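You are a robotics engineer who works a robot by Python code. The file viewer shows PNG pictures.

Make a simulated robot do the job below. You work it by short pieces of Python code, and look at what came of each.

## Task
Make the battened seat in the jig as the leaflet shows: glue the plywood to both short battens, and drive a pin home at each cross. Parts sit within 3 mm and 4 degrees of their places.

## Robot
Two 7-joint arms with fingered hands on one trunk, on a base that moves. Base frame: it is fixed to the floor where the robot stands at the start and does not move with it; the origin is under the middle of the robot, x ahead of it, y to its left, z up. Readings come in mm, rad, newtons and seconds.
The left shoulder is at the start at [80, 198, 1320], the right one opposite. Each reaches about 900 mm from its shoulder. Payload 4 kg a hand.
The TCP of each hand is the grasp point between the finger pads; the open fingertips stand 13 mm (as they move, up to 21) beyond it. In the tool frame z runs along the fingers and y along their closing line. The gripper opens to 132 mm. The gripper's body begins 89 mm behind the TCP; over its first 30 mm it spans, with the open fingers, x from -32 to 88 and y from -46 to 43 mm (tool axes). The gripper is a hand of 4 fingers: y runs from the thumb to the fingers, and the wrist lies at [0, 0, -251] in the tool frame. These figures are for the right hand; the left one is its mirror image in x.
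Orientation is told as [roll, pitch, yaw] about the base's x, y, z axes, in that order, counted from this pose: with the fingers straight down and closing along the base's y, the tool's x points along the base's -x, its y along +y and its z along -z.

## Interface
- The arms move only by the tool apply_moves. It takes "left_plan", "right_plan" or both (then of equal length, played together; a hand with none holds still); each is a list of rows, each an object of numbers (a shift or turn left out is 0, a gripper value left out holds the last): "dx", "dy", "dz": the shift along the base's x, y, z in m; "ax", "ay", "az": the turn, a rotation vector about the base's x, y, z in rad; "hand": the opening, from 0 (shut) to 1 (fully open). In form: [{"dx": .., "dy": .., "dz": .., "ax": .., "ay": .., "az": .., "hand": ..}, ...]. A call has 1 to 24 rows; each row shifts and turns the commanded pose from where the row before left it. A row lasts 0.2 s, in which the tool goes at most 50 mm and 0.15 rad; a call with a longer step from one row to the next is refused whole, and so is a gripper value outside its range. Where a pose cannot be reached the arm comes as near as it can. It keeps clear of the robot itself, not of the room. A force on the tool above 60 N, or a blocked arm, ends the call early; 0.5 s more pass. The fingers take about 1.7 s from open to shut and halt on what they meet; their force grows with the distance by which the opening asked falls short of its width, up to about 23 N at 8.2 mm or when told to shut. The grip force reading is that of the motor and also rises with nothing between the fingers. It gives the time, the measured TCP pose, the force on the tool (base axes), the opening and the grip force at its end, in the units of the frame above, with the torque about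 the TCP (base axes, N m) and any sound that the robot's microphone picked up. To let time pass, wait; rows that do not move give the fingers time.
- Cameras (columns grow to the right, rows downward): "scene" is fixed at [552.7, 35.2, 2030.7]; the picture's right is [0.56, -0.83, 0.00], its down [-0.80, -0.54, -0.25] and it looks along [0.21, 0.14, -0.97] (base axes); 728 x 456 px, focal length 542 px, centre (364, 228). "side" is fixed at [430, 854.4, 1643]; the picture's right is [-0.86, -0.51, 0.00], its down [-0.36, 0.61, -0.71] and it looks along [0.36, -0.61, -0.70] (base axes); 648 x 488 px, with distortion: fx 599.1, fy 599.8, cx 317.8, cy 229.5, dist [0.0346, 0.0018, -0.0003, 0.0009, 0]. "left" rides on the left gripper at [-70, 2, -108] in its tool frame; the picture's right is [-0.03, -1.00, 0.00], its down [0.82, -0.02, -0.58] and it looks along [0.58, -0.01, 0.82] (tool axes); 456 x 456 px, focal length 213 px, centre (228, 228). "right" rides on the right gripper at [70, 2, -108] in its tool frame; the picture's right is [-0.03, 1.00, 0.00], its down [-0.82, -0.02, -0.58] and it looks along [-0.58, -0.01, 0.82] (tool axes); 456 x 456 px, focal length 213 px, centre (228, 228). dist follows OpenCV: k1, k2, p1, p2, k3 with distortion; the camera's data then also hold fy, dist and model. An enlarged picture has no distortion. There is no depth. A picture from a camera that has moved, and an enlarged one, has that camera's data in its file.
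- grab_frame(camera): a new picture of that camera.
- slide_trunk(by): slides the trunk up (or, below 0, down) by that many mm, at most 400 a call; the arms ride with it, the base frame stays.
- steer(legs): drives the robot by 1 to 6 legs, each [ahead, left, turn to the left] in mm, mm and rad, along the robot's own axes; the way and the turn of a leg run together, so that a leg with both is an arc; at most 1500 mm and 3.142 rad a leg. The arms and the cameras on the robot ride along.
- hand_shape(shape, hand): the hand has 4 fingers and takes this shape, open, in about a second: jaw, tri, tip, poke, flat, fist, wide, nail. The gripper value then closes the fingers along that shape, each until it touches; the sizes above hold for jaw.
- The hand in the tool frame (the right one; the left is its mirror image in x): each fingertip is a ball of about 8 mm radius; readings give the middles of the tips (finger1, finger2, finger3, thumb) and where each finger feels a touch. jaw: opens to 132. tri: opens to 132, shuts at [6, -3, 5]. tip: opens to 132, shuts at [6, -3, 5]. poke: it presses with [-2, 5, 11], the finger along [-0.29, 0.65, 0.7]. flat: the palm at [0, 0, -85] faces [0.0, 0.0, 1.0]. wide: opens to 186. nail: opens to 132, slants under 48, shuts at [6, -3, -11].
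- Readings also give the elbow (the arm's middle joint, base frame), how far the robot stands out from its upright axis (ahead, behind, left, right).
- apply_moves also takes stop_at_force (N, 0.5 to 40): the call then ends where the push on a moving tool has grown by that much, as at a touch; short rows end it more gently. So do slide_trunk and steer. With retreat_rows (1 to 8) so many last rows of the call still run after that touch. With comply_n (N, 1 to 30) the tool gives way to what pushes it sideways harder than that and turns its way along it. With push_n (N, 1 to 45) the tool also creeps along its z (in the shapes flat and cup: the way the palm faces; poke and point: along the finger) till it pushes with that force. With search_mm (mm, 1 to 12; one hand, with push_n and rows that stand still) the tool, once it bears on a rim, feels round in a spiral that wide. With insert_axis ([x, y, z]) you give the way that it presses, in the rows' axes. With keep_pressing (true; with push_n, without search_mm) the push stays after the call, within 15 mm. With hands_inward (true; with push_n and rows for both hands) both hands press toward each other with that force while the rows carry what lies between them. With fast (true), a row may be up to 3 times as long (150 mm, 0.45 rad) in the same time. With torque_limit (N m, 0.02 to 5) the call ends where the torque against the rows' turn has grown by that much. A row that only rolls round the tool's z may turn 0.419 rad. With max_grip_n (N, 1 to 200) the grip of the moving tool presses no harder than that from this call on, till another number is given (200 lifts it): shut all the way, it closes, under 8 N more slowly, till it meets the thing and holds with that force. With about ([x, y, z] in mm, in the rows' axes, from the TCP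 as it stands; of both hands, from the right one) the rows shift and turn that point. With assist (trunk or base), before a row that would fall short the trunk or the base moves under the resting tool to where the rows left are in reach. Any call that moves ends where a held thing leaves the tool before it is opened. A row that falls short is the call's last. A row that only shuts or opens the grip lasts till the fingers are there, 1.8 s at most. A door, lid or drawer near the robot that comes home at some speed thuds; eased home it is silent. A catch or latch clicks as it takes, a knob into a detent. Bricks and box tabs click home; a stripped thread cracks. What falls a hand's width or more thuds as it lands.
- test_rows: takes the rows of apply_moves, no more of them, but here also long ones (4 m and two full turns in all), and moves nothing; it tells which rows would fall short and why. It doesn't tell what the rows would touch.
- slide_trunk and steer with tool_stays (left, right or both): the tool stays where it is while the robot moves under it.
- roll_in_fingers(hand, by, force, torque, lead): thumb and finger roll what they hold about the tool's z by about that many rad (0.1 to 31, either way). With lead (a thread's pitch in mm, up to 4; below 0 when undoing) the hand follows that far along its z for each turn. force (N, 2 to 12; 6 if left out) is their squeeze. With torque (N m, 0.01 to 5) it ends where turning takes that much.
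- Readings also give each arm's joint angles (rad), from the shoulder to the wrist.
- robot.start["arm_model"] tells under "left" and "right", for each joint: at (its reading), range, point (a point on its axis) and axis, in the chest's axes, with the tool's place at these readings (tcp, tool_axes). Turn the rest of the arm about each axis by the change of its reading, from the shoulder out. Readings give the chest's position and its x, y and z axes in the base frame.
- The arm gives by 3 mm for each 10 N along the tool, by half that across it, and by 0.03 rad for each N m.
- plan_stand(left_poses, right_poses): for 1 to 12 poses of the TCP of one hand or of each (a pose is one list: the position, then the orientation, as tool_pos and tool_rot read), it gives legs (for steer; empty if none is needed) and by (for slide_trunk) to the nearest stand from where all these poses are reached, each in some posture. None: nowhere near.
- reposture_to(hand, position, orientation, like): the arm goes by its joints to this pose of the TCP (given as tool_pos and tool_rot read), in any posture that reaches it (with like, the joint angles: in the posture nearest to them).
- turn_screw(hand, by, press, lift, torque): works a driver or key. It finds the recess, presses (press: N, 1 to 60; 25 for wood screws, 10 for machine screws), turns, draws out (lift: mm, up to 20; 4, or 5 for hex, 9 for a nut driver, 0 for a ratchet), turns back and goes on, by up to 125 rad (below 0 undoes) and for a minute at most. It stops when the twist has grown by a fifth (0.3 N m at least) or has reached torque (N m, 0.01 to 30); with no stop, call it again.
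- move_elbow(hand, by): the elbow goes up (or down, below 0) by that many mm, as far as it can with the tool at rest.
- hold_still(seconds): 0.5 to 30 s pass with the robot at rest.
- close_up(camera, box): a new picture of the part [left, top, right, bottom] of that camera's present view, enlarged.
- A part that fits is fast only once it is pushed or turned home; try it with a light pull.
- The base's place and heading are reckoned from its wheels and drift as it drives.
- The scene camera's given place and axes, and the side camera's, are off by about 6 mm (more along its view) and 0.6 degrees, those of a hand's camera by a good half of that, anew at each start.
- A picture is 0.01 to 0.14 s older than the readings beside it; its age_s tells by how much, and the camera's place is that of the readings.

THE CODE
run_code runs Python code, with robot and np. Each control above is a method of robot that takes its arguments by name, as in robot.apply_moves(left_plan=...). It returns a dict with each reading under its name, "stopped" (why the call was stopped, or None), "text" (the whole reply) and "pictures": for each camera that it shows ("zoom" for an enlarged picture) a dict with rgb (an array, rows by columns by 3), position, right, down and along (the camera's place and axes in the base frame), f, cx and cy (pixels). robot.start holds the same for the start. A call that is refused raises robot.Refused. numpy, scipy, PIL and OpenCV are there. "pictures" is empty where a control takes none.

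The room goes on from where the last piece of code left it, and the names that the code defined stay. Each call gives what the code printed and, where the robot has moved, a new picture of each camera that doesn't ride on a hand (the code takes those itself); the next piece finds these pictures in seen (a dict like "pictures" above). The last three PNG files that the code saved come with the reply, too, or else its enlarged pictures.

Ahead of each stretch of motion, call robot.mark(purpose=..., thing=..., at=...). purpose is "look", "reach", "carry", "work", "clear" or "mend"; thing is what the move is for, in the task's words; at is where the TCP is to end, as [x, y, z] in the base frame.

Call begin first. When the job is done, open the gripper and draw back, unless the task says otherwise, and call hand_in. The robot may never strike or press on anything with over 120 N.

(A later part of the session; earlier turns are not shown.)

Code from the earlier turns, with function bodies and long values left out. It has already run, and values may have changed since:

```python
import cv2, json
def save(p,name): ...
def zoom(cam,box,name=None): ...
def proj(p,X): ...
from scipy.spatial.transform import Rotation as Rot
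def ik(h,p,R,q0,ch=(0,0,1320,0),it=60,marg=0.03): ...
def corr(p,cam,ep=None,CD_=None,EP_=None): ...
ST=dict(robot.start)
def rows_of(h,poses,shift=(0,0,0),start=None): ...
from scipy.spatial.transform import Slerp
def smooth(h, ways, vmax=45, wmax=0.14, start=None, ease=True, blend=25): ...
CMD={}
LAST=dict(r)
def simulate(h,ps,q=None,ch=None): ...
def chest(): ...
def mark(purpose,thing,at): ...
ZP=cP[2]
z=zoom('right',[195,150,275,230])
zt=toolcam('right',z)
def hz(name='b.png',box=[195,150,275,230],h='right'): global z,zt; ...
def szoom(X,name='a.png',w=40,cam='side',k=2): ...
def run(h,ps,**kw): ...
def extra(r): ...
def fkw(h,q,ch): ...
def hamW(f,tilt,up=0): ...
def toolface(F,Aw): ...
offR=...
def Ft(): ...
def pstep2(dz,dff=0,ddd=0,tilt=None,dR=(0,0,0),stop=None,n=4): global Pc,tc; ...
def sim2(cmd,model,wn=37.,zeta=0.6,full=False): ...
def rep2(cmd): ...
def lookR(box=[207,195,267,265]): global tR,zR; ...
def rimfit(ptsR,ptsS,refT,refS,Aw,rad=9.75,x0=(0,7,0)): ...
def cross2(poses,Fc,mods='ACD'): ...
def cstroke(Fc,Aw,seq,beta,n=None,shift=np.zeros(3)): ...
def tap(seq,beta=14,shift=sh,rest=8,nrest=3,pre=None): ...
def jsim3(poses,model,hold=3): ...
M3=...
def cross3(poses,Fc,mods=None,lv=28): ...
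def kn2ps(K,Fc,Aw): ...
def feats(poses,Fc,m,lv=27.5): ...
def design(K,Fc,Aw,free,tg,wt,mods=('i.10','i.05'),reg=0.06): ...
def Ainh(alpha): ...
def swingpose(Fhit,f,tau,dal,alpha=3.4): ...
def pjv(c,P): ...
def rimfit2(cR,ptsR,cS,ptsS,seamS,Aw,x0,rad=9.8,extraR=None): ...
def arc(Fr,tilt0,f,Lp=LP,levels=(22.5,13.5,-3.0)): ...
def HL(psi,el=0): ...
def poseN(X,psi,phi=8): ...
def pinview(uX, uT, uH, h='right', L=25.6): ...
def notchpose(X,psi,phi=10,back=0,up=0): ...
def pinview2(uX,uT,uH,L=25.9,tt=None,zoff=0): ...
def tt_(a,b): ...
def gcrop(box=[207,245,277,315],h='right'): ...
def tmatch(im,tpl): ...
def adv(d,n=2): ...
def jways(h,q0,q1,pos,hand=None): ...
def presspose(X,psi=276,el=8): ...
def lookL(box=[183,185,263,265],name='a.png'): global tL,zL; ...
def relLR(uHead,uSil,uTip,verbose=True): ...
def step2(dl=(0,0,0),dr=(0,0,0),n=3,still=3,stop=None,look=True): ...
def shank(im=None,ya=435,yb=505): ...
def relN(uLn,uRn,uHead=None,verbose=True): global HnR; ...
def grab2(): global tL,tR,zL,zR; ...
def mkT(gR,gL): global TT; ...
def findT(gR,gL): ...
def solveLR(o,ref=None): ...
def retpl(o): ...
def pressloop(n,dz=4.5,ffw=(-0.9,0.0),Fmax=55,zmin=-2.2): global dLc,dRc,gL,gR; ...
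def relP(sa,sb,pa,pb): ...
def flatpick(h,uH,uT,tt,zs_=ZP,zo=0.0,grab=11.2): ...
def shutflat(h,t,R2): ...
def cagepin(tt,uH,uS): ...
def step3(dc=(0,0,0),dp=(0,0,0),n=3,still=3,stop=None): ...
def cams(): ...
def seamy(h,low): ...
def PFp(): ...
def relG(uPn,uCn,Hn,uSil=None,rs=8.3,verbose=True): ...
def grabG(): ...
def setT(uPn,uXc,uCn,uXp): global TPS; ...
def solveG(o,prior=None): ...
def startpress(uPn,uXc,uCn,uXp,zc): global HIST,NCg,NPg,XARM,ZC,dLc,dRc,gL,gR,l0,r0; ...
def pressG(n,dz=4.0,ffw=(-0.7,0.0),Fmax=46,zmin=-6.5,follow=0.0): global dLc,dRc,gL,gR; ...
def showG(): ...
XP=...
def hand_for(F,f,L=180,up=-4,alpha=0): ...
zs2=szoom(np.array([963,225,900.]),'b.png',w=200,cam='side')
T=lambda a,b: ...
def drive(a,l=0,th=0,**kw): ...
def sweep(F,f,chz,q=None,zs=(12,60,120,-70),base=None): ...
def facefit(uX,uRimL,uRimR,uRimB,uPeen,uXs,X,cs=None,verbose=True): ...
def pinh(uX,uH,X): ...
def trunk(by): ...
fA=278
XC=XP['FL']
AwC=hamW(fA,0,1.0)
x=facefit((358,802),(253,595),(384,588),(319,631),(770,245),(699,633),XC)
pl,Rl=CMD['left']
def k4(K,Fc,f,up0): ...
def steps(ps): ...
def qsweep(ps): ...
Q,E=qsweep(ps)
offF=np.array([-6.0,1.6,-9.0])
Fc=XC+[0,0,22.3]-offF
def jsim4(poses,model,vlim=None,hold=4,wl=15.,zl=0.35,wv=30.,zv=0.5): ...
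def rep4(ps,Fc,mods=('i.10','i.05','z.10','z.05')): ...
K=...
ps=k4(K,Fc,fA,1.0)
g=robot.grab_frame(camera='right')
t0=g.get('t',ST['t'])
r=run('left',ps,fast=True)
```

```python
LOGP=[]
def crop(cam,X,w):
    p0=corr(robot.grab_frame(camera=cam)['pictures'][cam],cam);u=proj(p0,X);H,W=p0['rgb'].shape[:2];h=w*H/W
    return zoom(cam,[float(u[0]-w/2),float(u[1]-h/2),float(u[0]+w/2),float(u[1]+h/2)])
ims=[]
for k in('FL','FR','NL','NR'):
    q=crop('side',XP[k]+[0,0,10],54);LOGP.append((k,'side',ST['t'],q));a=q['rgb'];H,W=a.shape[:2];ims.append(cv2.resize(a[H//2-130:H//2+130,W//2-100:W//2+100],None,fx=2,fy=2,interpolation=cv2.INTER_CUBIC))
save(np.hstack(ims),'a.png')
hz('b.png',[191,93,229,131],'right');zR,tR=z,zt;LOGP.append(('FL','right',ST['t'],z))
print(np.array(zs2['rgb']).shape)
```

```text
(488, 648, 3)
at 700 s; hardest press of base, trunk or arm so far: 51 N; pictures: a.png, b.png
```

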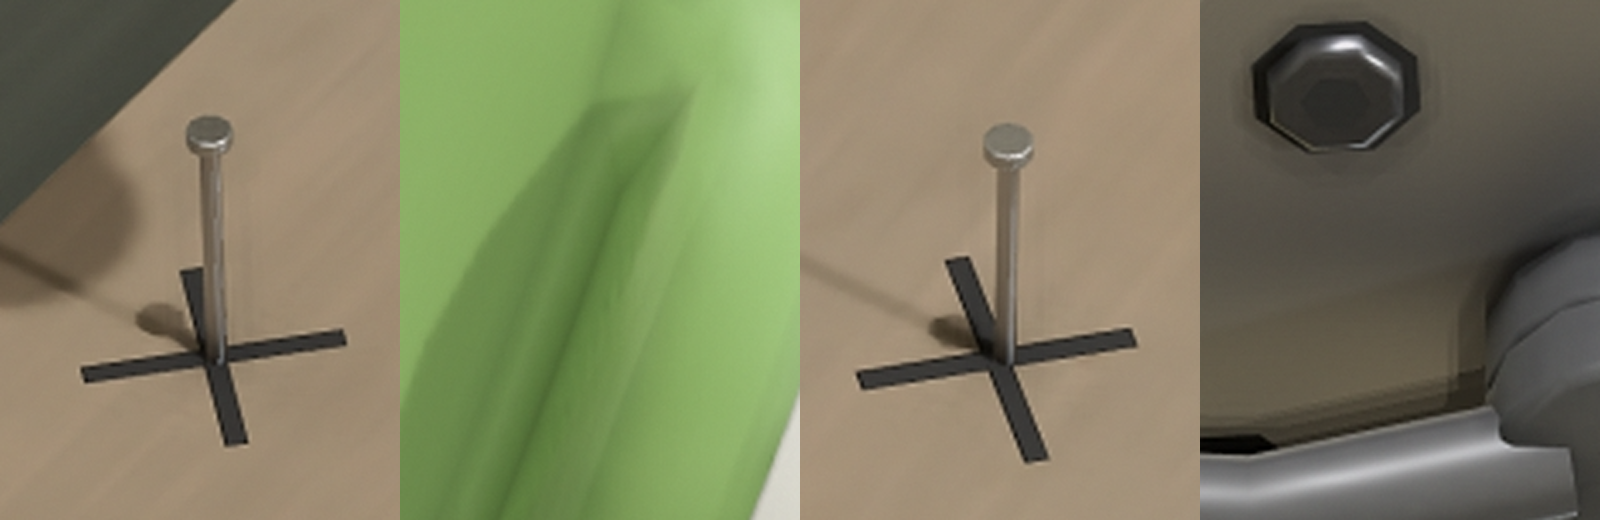

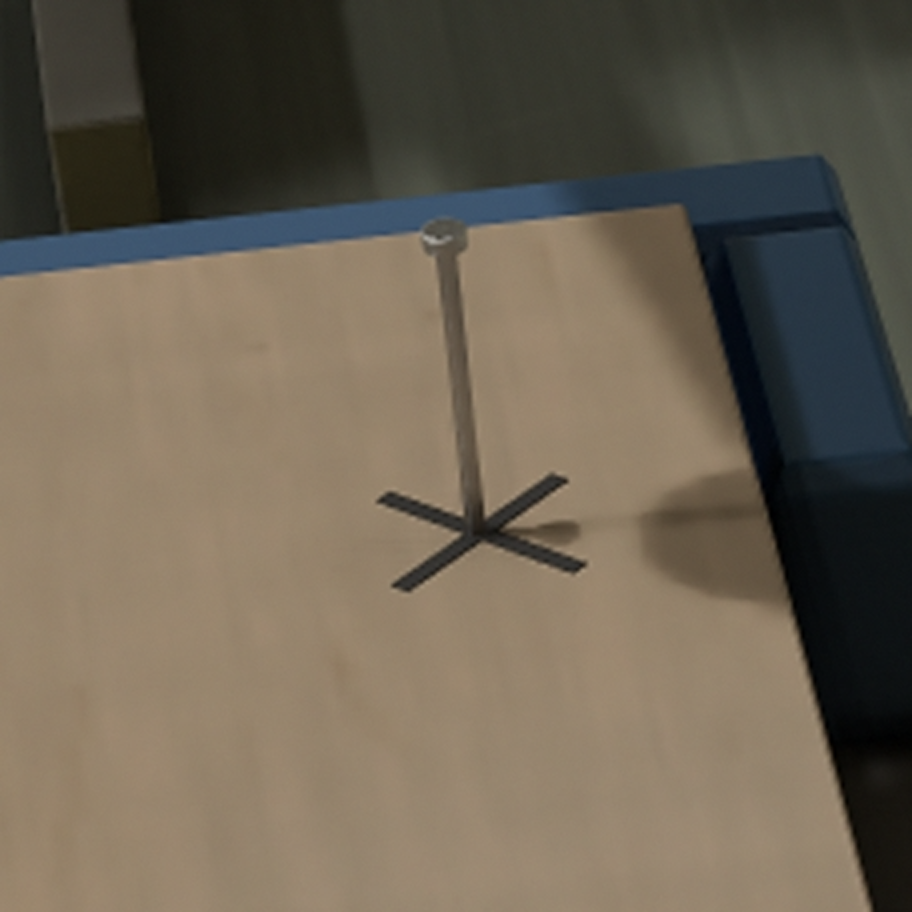

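```python
old=zs2;new=szoom(np.array([963,225,900.]),'a.png',w=200,cam='side')
print(old['cx'],new['cx'],old['cy'],new['cy'])
g=lambda q:cv2.resize(cv2.cvtColor(q['rgb'],cv2.COLOR_RGB2GRAY).astype(np.float32),None,fx=8,fy=8,interpolation=cv2.INTER_CUBIC)
A_,B_=g(old),g(new)
for name,(cx,cy,h) in dict(head=(931*4,421*4,40),cross=(940*4,490*4,70)).items():
    t_=A_[cy-h:cy+h,cx-h:cx+h];s_=B_[cy-h-60:cy+h+60,cx-h-60:cx+h+60];uv,v=tmatch(s_,t_);print(name,(uv-60)/8,v)
save(np.hstack([np.clip(X[400*4:510*4,890*4:975*4]*1.5,0,255).astype(np.uint8) for X in(A_,B_)])[...,None].repeat(3,2),'a.png')
c2=corr(old,'side');print('px per mm of height',np.array(proj(c2,XC+[0,0,21]))-np.array(proj(c2,XC+[0,0,22])))
```

```text
583.0 583.0 332.6 332.6
head [-0.03577185  0.00291157] 0.9581394791603088
cross [-0.11010981 -0.07241392] 0.9893308281898499
px per mm of height [0.08229422 1.37508756]
at 700 s; hardest press of base, trunk or arm so far: 51 N; pictures: a.png
```

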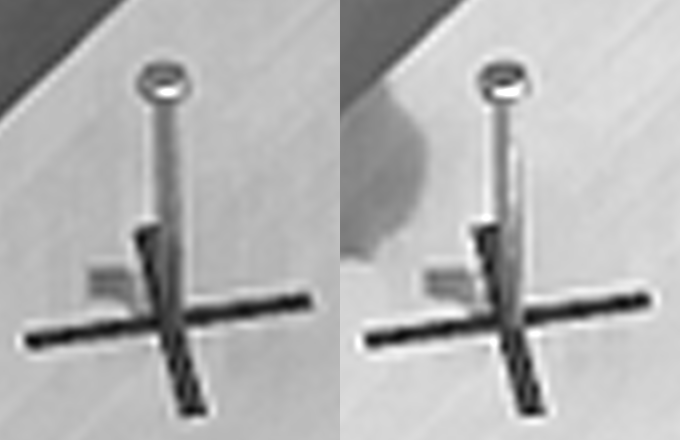

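```python
x=facefit0=None
K=np.array([[0,0,70,0],[0,0,-78,0],[0,0,70,0]],float);t=robot.test_rows(left_plan=rows_of('left',k4(K,Fc,fA,1.0)));print(t['text']);print([k for k in t if k not in('text','pictures')])
print(robot.start['text'][:3000] if 'text' in robot.start else robot.start.keys())
print([k for k in dir(robot) if not k.startswith('_')])
print(r['text'])
```

```text
every row is in reach
left fingertips at the last pose, as now bent (base frame): [[851.0, 407.0, 1057.0], [856.0, 371.0, 1060.0], [883.0, 375.0, 1059.0], [878.0, 411.0, 1057.0]]
['stopped', 'every row is in reach', 'left fingertips at the last pose, as now bent (base frame)']
t: 0.0
left_tool_pos: [428.4, 314.0, 985.8]
left_tool_rot: [0.001, -0.001, 0.0]
left_contact_force: [0.1, 0.8, 0.4]
left_torque: [0.02, 0.03, 0.01]
left_finger_gap: 131.8
left_grasp_force: 0.0
left_shape: jaw
left_fingertips: [[-18.0, 73.8, 5.4], [18.2, 74.5, 5.1], [18.3, -73.2, 5.0], [-18.2, -73.6, 4.8]]
left_joint angles: [0.321, -0.572, 1.665, 0.946, 1.213, -2.773, 2.463]
left_elbow: [152.3, 223.4, 1133.9]
right_tool_pos: [616.3, -3.8, 1078.6]
right_tool_rot: [0.0, -0.001, -0.001]
right_contact_force: [-0.4, -0.2, -0.2]
right_torque: [-0.03, -0.03, -0.01]
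right_finger_gap: 132.0
right_grasp_force: 0.1
right_shape: jaw
right_fingertips: [[18.4, 74.0, 5.3], [-17.7, 74.5, 5.4], [-17.9, -73.9, 4.4], [17.2, -73.5, 5.0]]
right_joint angles: [-0.346, 0.723, 0.78, 0.56, 1.843, 2.864, 0.618]
right_elbow: [343.4, -102.3, 1217.8]
trunk travel left (down, up): [-730.0, 110.0]
robot x, y, heading: [1.2, 0.5, 0.001]
stands out: [677.0, 275.0, 397.0, 283.0]
chest position: [3.0, 1.7, 1319.9]
chest axes: [[1.0, 0.0, -0.0025], [0.0, 1.0, -0.0008], [0.0025, 0.0008, 1.0]]
['Refused', 'start']
t: 699.8
left_tool_pos: [866.2, 391.7, 1018.4]
left_tool_rot: [0.006, 0.063, 1.712]
left_contact_force: [-0.6, 0.7, -2.4]
left_torque: [0.41, 0.05, -0.02]
left_finger_gap: 18.5
left_grasp_force: 23.0
left_shape: jaw
left_fingertips: [[-18.3, 13.1, 4.1], [18.4, 14.4, 3.4], [18.3, -14.0, 4.3], [-17.7, -13.7, 3.9]]
left_touch: [[-17.4, 8.1, 3.9], [19.2, 9.1, 3.3], [17.6, -9.0, 3.2], [-17.9, -10.5, 3.8]]
left_joint angles: [0.384, 0.187, 0.817, 0.901, 1.035, -2.484, -2.4]
left_elbow: [583.7, 290.6, 1201.2]
right_tool_pos: [869.0, -130.3, 1018.7]
right_tool_rot: [-0.012, 1.221, -1.755]
right_contact_force: [-0.4, 0.4, 0.4]
right_torque: [-0.01, -0.01, 0.0]
right_finger_gap: 0.0
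right_grasp_force: 23.5
right_shape: nail
right_fingertips: [[18.0, 4.8, -10.4], [-18.1, 5.3, -11.2], [-18.5, -5.9, -10.4], [18.4, -6.2, -11.5]]
right_joint angles: [0.435, 0.009, 0.951, 0.426, 1.932, -2.161, 0.494]
right_elbow: [556.6, -244.1, 1194.4]
left joints allow a turn about the tool's z of: [0.873, -5.76]
trunk travel left (down, up): [-840.0, 0.0]
robot x, y, heading: [328.9, 18.8, 0.009]
stands out: [600.0, 275.0, 470.0, 442.0]
chest position: [334.0, 19.7, 1431.3]
chest axes: [[1.0, 0.009, -0.0034], [-0.009, 1.0, -0.0006], [0.0033, 0.0006, 1.0]]
hardest press of base, trunk or arm so far: 51 N
stops so far: 2
at 700 s; hardest press of base, trunk or arm so far: 51 N; pictures: scene, side
```

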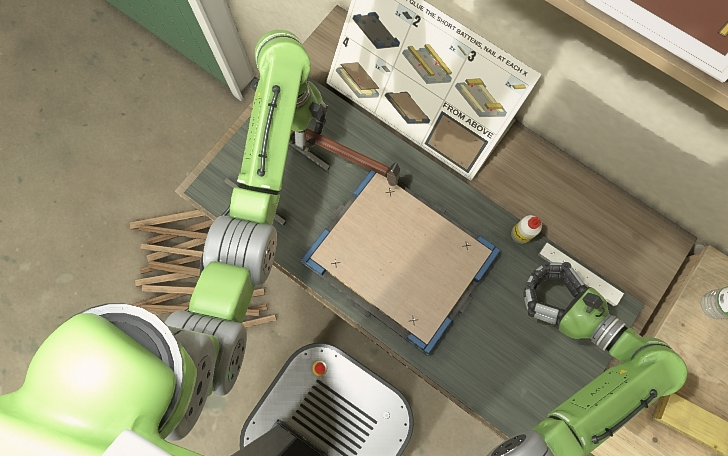

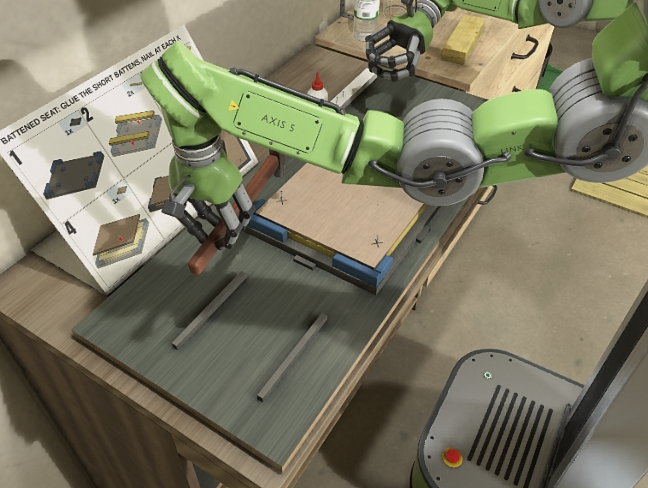

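```python
def aimsQ(poses,q=None,vlim=None,ch=None):
    ch=ch or chest();q=np.array(ST['left_joint angles'] if q is None else q,float)
    q,_,_=ik('left',poses[0][0],poses[0][1],q,ch,it=60,marg=.01);Q=[q];emax=0
    for a,b in zip(poses[:-1],poses[1:]):
        sl=Slerp([0,1],Rot.from_matrix([a[1],b[1]]));n=2
        while True:
            qq=q;Qs=[]
            for u in np.arange(1,n+1)/n:
                qq,e1,e2=ik('left',a[0]+(b[0]-a[0])*u,sl(u).as_matrix(),qq,ch,it=40,marg=.01);Qs.append(qq);emax=max(emax,e1+100*e2)
            if vlim is None or np.abs(np.diff([q]+Qs,axis=0)).max()<=vlim*0.1 or n>=6: break
            n+=1
        Q+=Qs;q=Qs[-1]
    return np.array(Q),emax
def lagQ(Q,model,hold=5,ch=None):
    t1,t2,interp,ws=M3[model];ch=ch or chest();w2=np.array([ws,ws,ws,ws*1.4,90,90,120])**2
    dt=0.001;x=Q[0].copy();y=x.copy();v=0*x;prev=Q[0];out=[]
    for a in list(Q[1:])+[Q[-1]]*hold:
        for i in range(100):
            u=prev+(a-prev)*(i+1)/100 if interp else a
            x=x+(u-x)*dt/t1;v=(v+dt*w2*(x-y))/(1+dt*w2*t2);y=y+v*dt
            if i%5==4: out.append(fkw('left',y,ch))
        prev=a
    return out
HP=dict(m=.249,r=.181,I=.0090,k=8.,c=.22,Tc=.78,L=198.)
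def hamsim(out,alpha,zpin,hp=HP):
    """alpha: the hammer's present angle in the hand (deg, with sag). Returns blows [(t,face xy,v,tilt)], contact track, final alpha, lowest points"""
    G=np.array([p+R@[0,0,4.9] for p,R in out]);ex=np.array([R[:,0] for p,R in out]);psi=np.arcsin(ex[:,2]);az=np.unwrap(np.arctan2(ex[:,1],ex[:,0]));n=len(G);dt=.005
    Vg=np.gradient(G,dt,axis=0);Ag=np.gradient(Vg,dt,axis=0)/1000;dpsi=np.gradient(psi,dt);daz=np.gradient(az,dt)
    m,r_,I,k,c,Tc,L=[hp[x] for x in('m','r','I','k','c','Tc','L')]
    ph=psi[0]+np.radians(alpha);w=0;ap=np.radians(alpha)+m*r_*9.81/k;ya=az[0];wy=0;inc=False;blows=[];track=[];low=[1e9,1e9];rel=[]
    for i in range(n):
        for s in range(5):
            h=.001;Te=k*(psi[i]+ap-ph)
            if abs(Te)>Tc: ap-=(Te-np.sign(Te)*Tc)/k;Te=np.sign(Te)*Tc
            T=np.clip(Te+c*(dpsi[i]-w),-Tc,Tc);e=np.array([np.cos(ya),np.sin(ya)]);nn=np.array([-e[1],e[0]])
            w+=h*(T-m*r_*((9.81+Ag[i,2])*np.cos(ph)-(Ag[i,:2]@e)*np.sin(ph)))/I;ph+=h*w
            wy+=h*(225*(az[i]-ya)+10.5*(daz[i]-wy)-m*r_/I*(Ag[i,:2]@nn));ya+=h*wy
            Gz=G[i,2]+Vg[i,2]*h*(s-2);fz=Gz+L*np.sin(ph)-39.6*np.cos(ph);fxy=G[i,:2]+e*(L*np.cos(ph)+39.6*np.sin(ph));vz=Vg[i,2]+w*(L*np.cos(ph)+39.6*np.sin(ph))
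            if fz<zpin:
                if not inc and vz<-150: blows.append((i*dt,fxy.copy(),-vz/1000,np.degrees(ph)))
                inc=True;ph+=(zpin-fz)/L
                if vz<0: w=-Vg[i,2]/L
                wy*=0.97
            elif fz>zpin+1: inc=False
        if inc: track.append(fxy.copy())
        low[0]=min(low[0],G[i,2]-8);low[1]=min(low[1],G[i,2]-(267-L)*np.sin(ph)-10);rel.append(np.degrees(ph-psi[i]))
    return blows,np.array(track),np.array(rel),low
def rep5(ps,alpha,top,variants=(('i.10',None),('i.05',None),('z.05',None),('i.10',3.1),('i.10',2.1)),off=None):
    off=offR if off is None else off;QQ={}
    for m,vl in variants:
        if vl not in QQ: QQ[vl]=aimsQ(ps,vlim=vl)
        Q,e=QQ[vl];b,tr,rel,low=hamsim(lagQ(Q,m),alpha,top[2]-off[2]);o=off[:2]-top[:2]
        print(m,vl,'T %.1f e %.0f'%((len(Q)-1)/10,e),[((x[1]+o).round(0).tolist(),round(x[2],2),round(x[3])) for x in b],'drag',None if not len(tr) else ((tr+o).min(0).round().tolist(),(tr+o).max(0).round().tolist()),'alpha %.0f..%.0f end %.1f'%(rel.min(),rel.max(),rel[-1]),'low',(np.array(low)+off[2]-ZP).round())
# replay the two blows so far
top=XC+[0,0,22.3];offR=np.array([-2.5,2.0,-1.5])
Fc1=XC+[0,0,22.3]-np.array([-2.5,2.6,-3.8]);K=np.array([[0,0,14,0],[0,0,14,0],[-25,.1,80,0],[9.3,10.8,-65,0],[2.9,3.9,80,0],[0,0,22,0],[0,0,14,0]]);rep5(k4(K,Fc1,fA,1.0),-5.5,top)
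K=np.array([[0,0,9,0],[-2,.5,22,0],[-4,1,48,0],[-5,1,70,0],[-5,1,70,0],[-3,2,-78,0],[2,3,0,0],[0,1,45,0],[0,0,25,0],[0,0,25,0]],float);rep5(k4(K,Fc,fA,1.0),-7.0,top)
x=facefit if 0 else None
hz('b.png',[180,45,260,125],'right');zR,tR=z,zt;zs3=szoom(XC+[0,0,80],'c.png',w=60,cam='scene')
```

```text
i.10 None T 1.2 e 0 [([-4.0, 3.0], np.float64(0.59), -1)] drag ([-4.0, 1.0], [3.0, 3.0]) alpha -8..-0 end -5.5 low [40. 33.]
i.05 None T 1.2 e 0 [([-3.0, 3.0], np.float64(0.7), -1)] drag ([-3.0, -1.0], [2.0, 3.0]) alpha -8..1 end -5.9 low [33. 24.]
z.05 None T 1.2 e 0 [([-2.0, 3.0], np.float64(0.58), -1)] drag ([-2.0, 0.0], [2.0, 3.0]) alpha -7..-2 end -5.5 low [43. 37.]
i.10 3.1 T 1.4 e 0 [([-4.0, 4.0], np.float64(0.45), -1)] drag ([-4.0, 2.0], [6.0, 4.0]) alpha -7..3 end -5.3 low [26. 15.]
i.10 2.1 T 1.6 e 0 [([-4.0, 5.0], np.float64(0.28), -1)] drag ([-4.0, 2.0], [7.0, 5.0]) alpha -6..6 end -2.7 low [18.  4.]
i.10 None T 1.8 e 0 [([6.0, 2.0], np.float64(0.66), -2)] drag ([2.0, -4.0], [6.0, 2.0]) alpha -7..4 end -4.4 low [23. 11.]
i.05 None T 1.8 e 0 [([7.0, 2.0], np.float64(0.73), -2)] drag ([-1.0, -5.0], [7.0, 2.0]) alpha -7..6 end -3.1 low [18.  4.]
z.05 None T 1.8 e 0 [([6.0, 1.0], np.float64(0.62), -2)] drag ([2.0, -4.0], [7.0, 3.0]) alpha -7..2 end -6.7 low [31. 21.]
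i.10 3.1 T 1.9 e 0 [([3.0, 3.0], np.float64(0.47), -3)] drag ([1.0, -4.0], [4.0, 3.0]) alpha -7..6 end -2.4 low [17.  2.]
i.10 2.1 T 1.9 e 0 [([3.0, 3.0], np.float64(0.47), -3)] drag ([1.0, -4.0], [4.0, 3.0]) alpha -7..6 end -2.4 low [17.  2.]
at 700 s; hardest press of base, trunk or arm so far: 51 N; pictures: b.png, c.png
```

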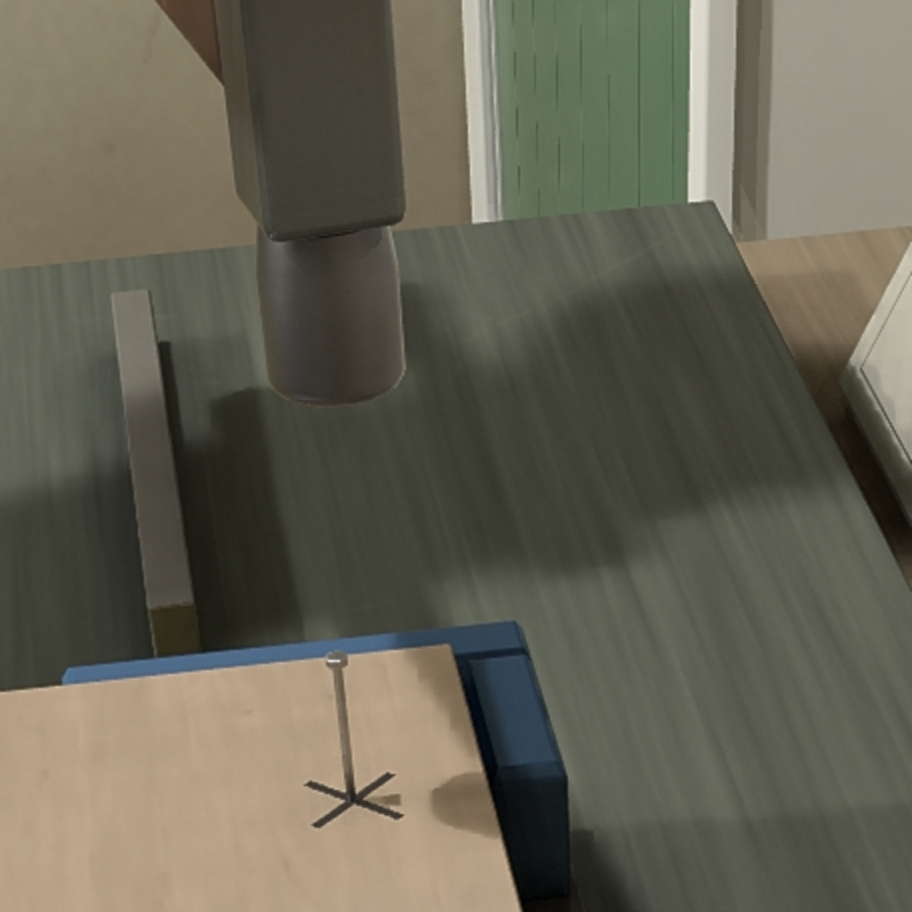

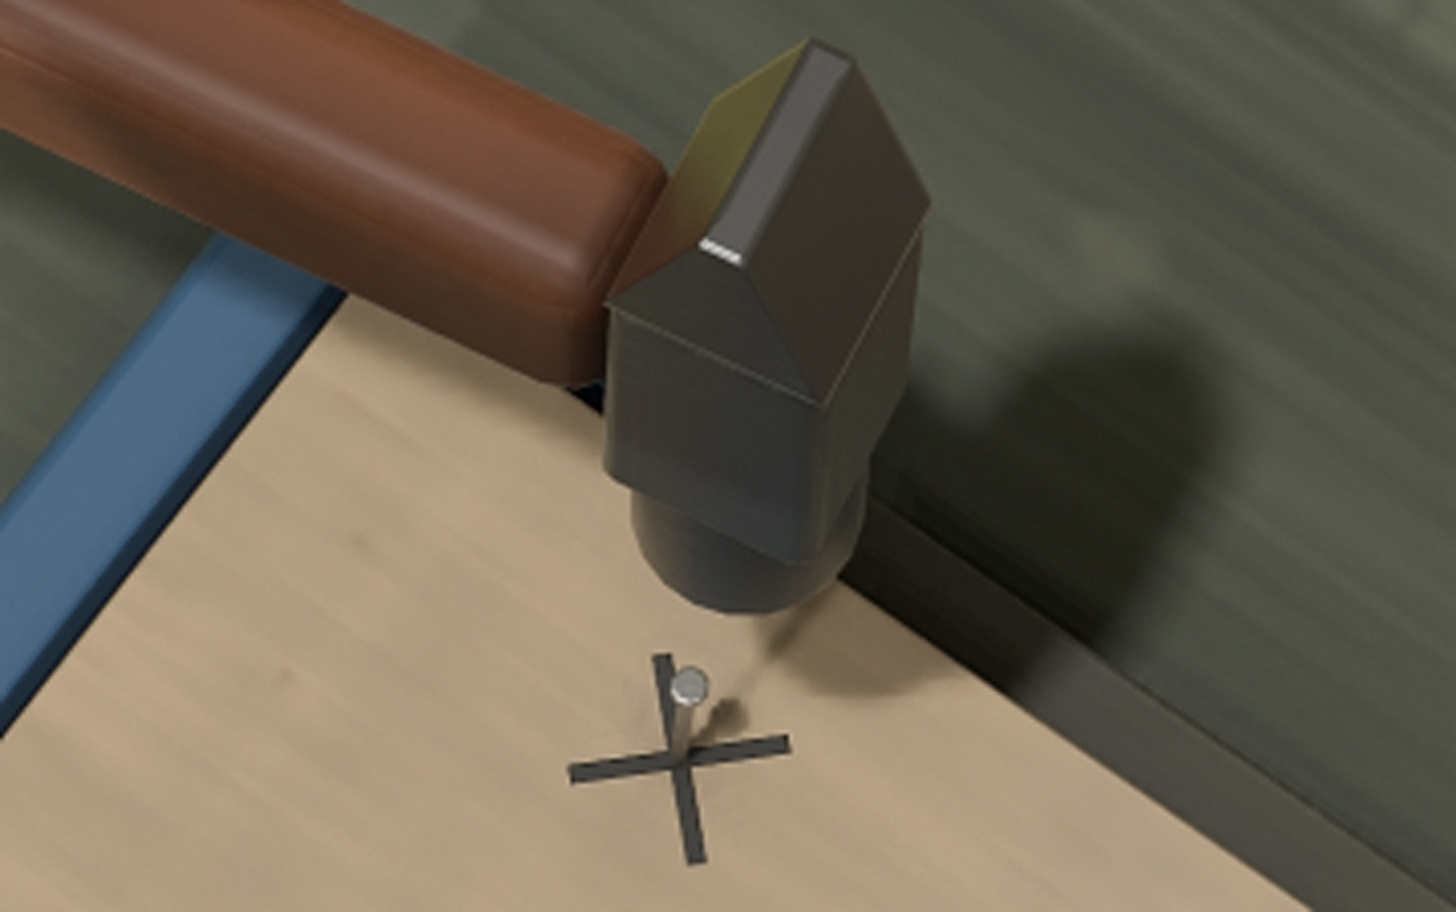

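```python
HA=Ainh(-2.1);Hc=np.array([0,0,4.9])+198*HA[:,0]
x=facefit((353,800),(268,368),(405,362),(337,406),(776,151),(680,759),XC)
pl,Rl=CMD['left'];offF=x-(pl+Rl@Ft()-XC);print('offF',offF.round(1))
PV=np.array([-18,0,4.9]);LPV=216.
def pivpose(top,f,psi,tilt=0.,d=(0,0,0)):
    """hand pose with pitch psi (deg, head side up) whose far finger pair lies where a hammer tilted by tilt (head up) rests on top"""
    Aw=hamW(f,0,-tilt);P=top-offR+np.array(d,float)-Aw@np.array([LPV,0,-39.6]);R=hamW(f,0,-psi)@Ainh(0).T;return (P-R@PV,R)
offR=offF.copy();offR[2]=-1.5;top=XC+[0,0,22.3]
ways=[pivpose(top,fA,2.1,0,(0,0,6))+(None,18),pivpose(top,fA,-3,0)+(None,8),pivpose(top,fA,-17.5,0),pivpose(top,fA,-17.8,0),pivpose(top,fA,-3,0),pivpose(top,fA,6,0)]
ps=[w[:2] for w in smooth('left',ways[:4],wmax=.10)];ps+=[ps[-1]]+[w[:2] for w in smooth('left',ways[4:],wmax=.10,start=ps[-1])];ps+=[ps[-1]]
Q,E,M=simulate('left',ps);print(len(ps),Q[[0,len(ps)//2,-1]].round(2),E.max())
mark('work','pin (far left cross)',ps[-1][0])
r=run('left',ps)
hz('b.png',[180,35,260,125],'right');zR,tR=z,zt;zs3=szoom(XC+[0,0,85],'c.png',w=70,cam='scene')
hz('a.png',[168,158,288,378],'left');zL,tL=z,zt
```

```text
face-cross [ 3.4 -1.  60.2] res [-0.5  0.2  0.2 -0.4]
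offF [-2.9  2.4 -5.5]
15 [[ 0.38  0.2   0.76  0.91  1.   -2.44 -2.44]
 [ 0.2   0.18  0.6   1.05  0.49 -2.25 -2.48]
 [ 0.41  0.22  0.68  0.92  0.98 -2.35 -2.52]] 0.006076419865596263
t 703.0 stopped: None
  left [863.8, 391.9, 984.8] [ 0.2  5.6 98.4] F [0.2, -0.8, -2.4] T [0.4, 0.03, -0.04] gap 16.9 grip 23.4 q [0.405, 0.197, 0.719, 0.915, 0.979, -2.36, -2.503]
  >> left joints allow a turn about the tool's z of: [0.524, -5.76] | hardest press of base, trunk or arm so far: 51 N | stops so far: 2
 tips [[-17.4, 9.6, 2.7], [17.8, 12.8, 3.5], [18.3, -13.9, 5.2], [-18.0, -9.5, 2.0]] touch [[-15.9, 7.0, 11.1], [18.5, 7.8, 2.9], [17.7, -10.9, 3.4], [-17.9, -10.1, 9.5]] meanF None
at 703 s; hardest press of base, trunk or arm so far: 51 N; pictures: scene, side, b.png, c.png, a.png
```

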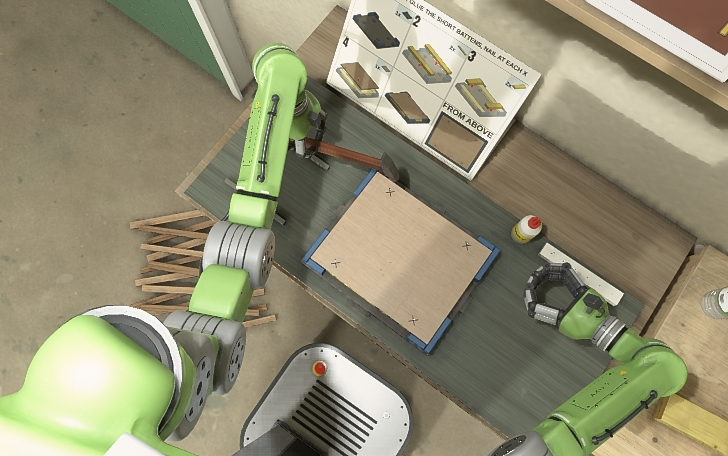

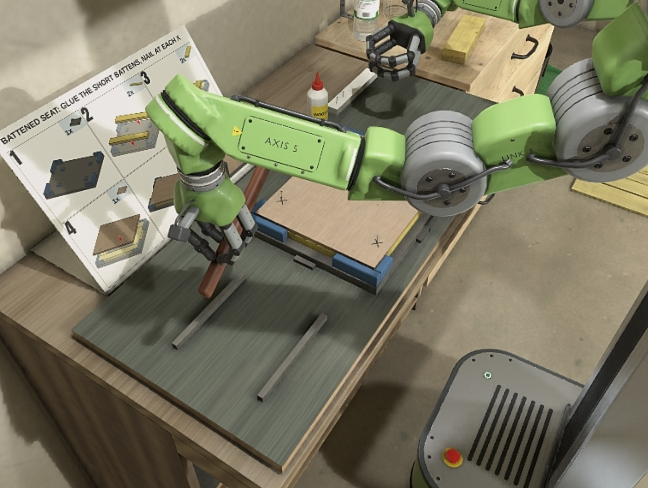

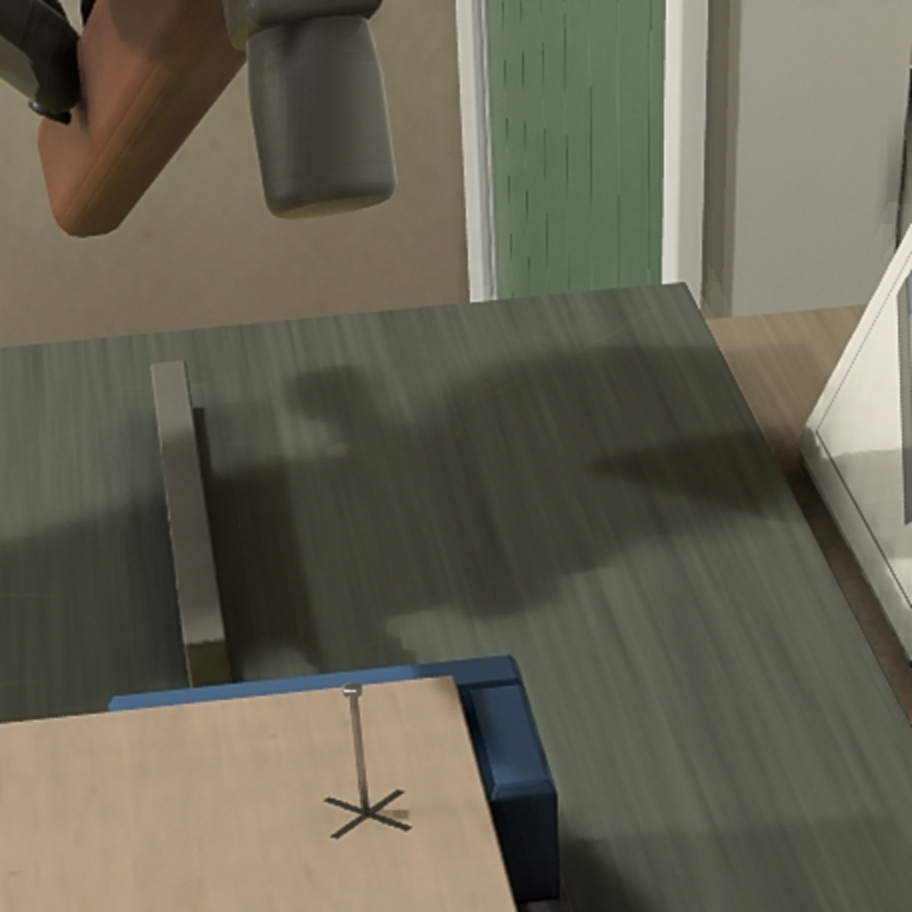

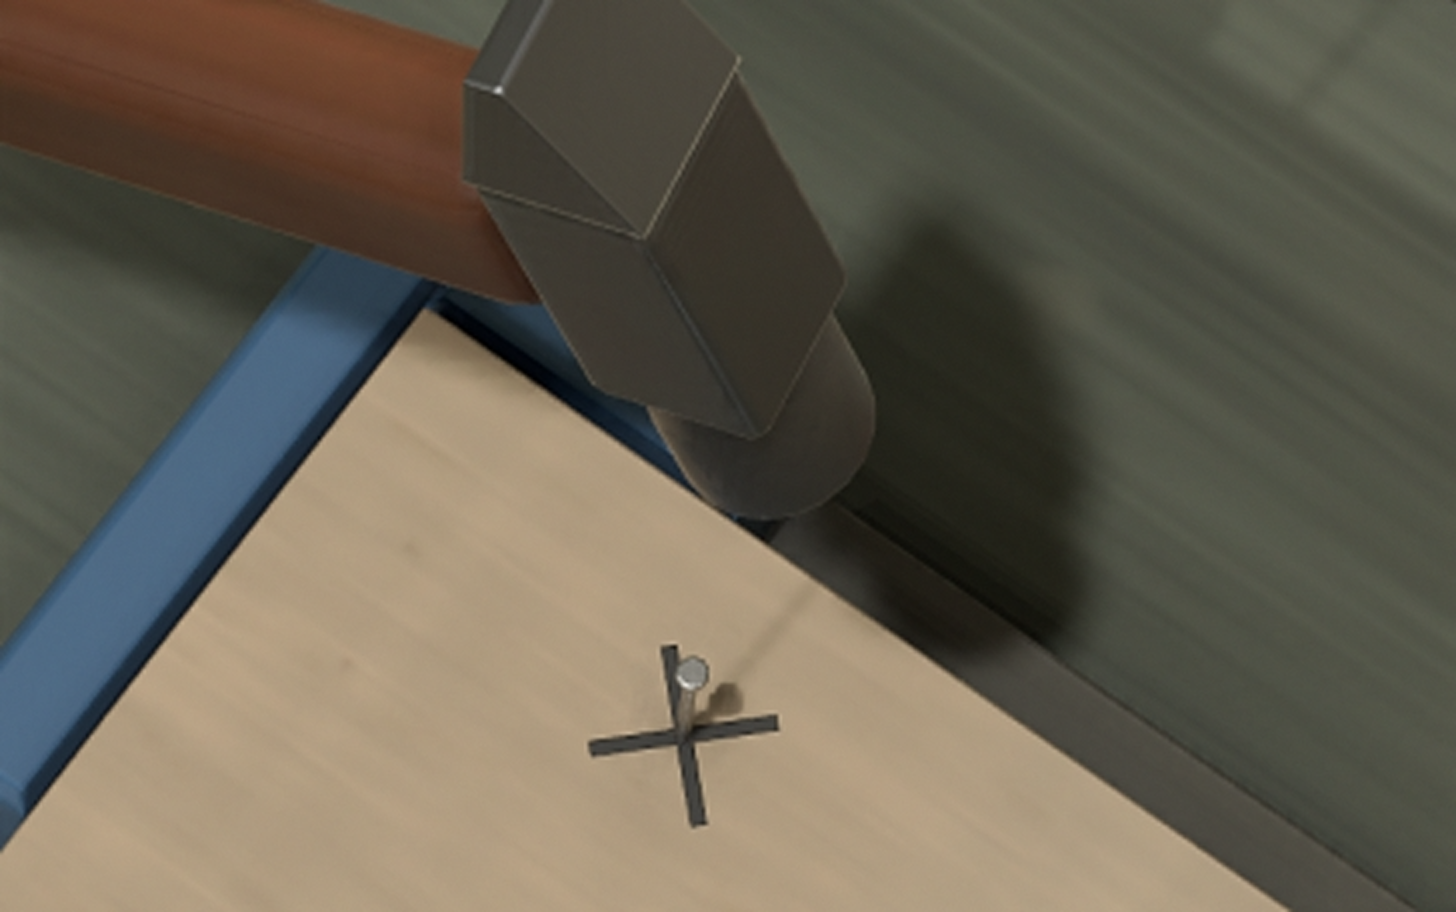

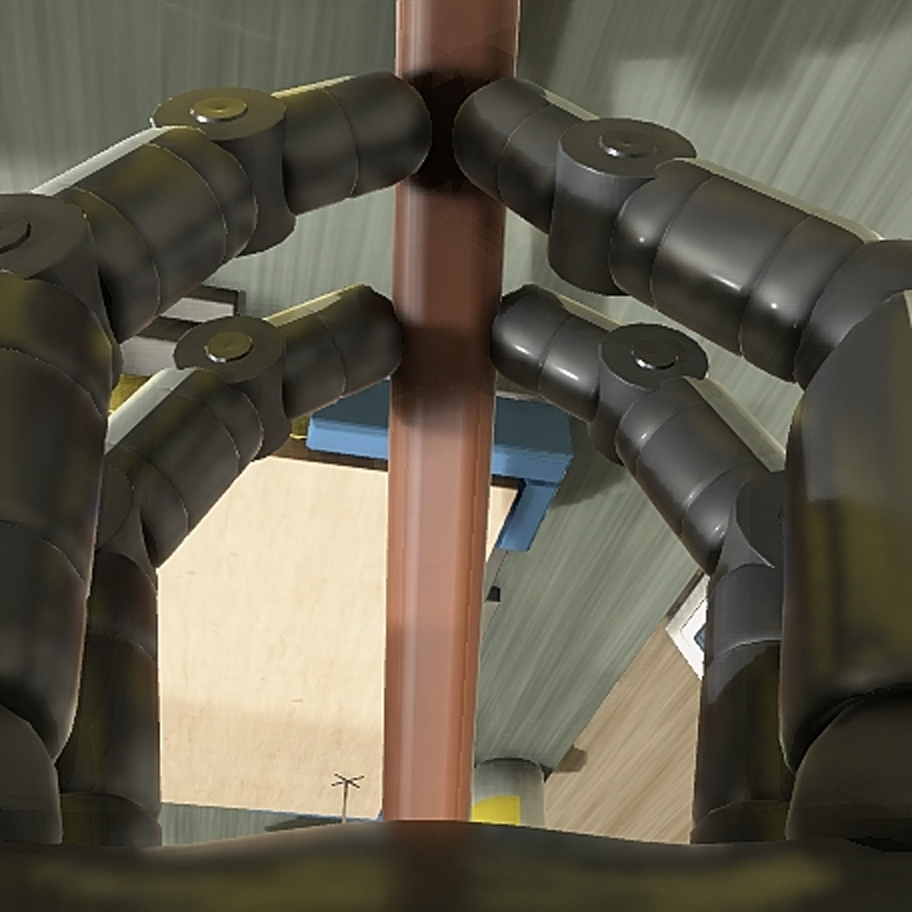

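```python
zs3=szoom(np.array([875,300,990.]),'c.png',w=190,cam='scene');zs2=szoom(np.array([868,330,975.]),'a.png',w=190,cam='side')
hz('b.png',[165,10,275,125],'right');zR,tR=z,zt
print(LAST['left_touch'])
```

```text
[[-15.9, 7.0, 11.1], [18.5, 7.8, 2.9], [17.7, -10.9, 3.4], [-17.9, -10.1, 9.5]]
at 703 s; hardest press of base, trunk or arm so far: 51 N; pictures: c.png, a.png, b.png
```

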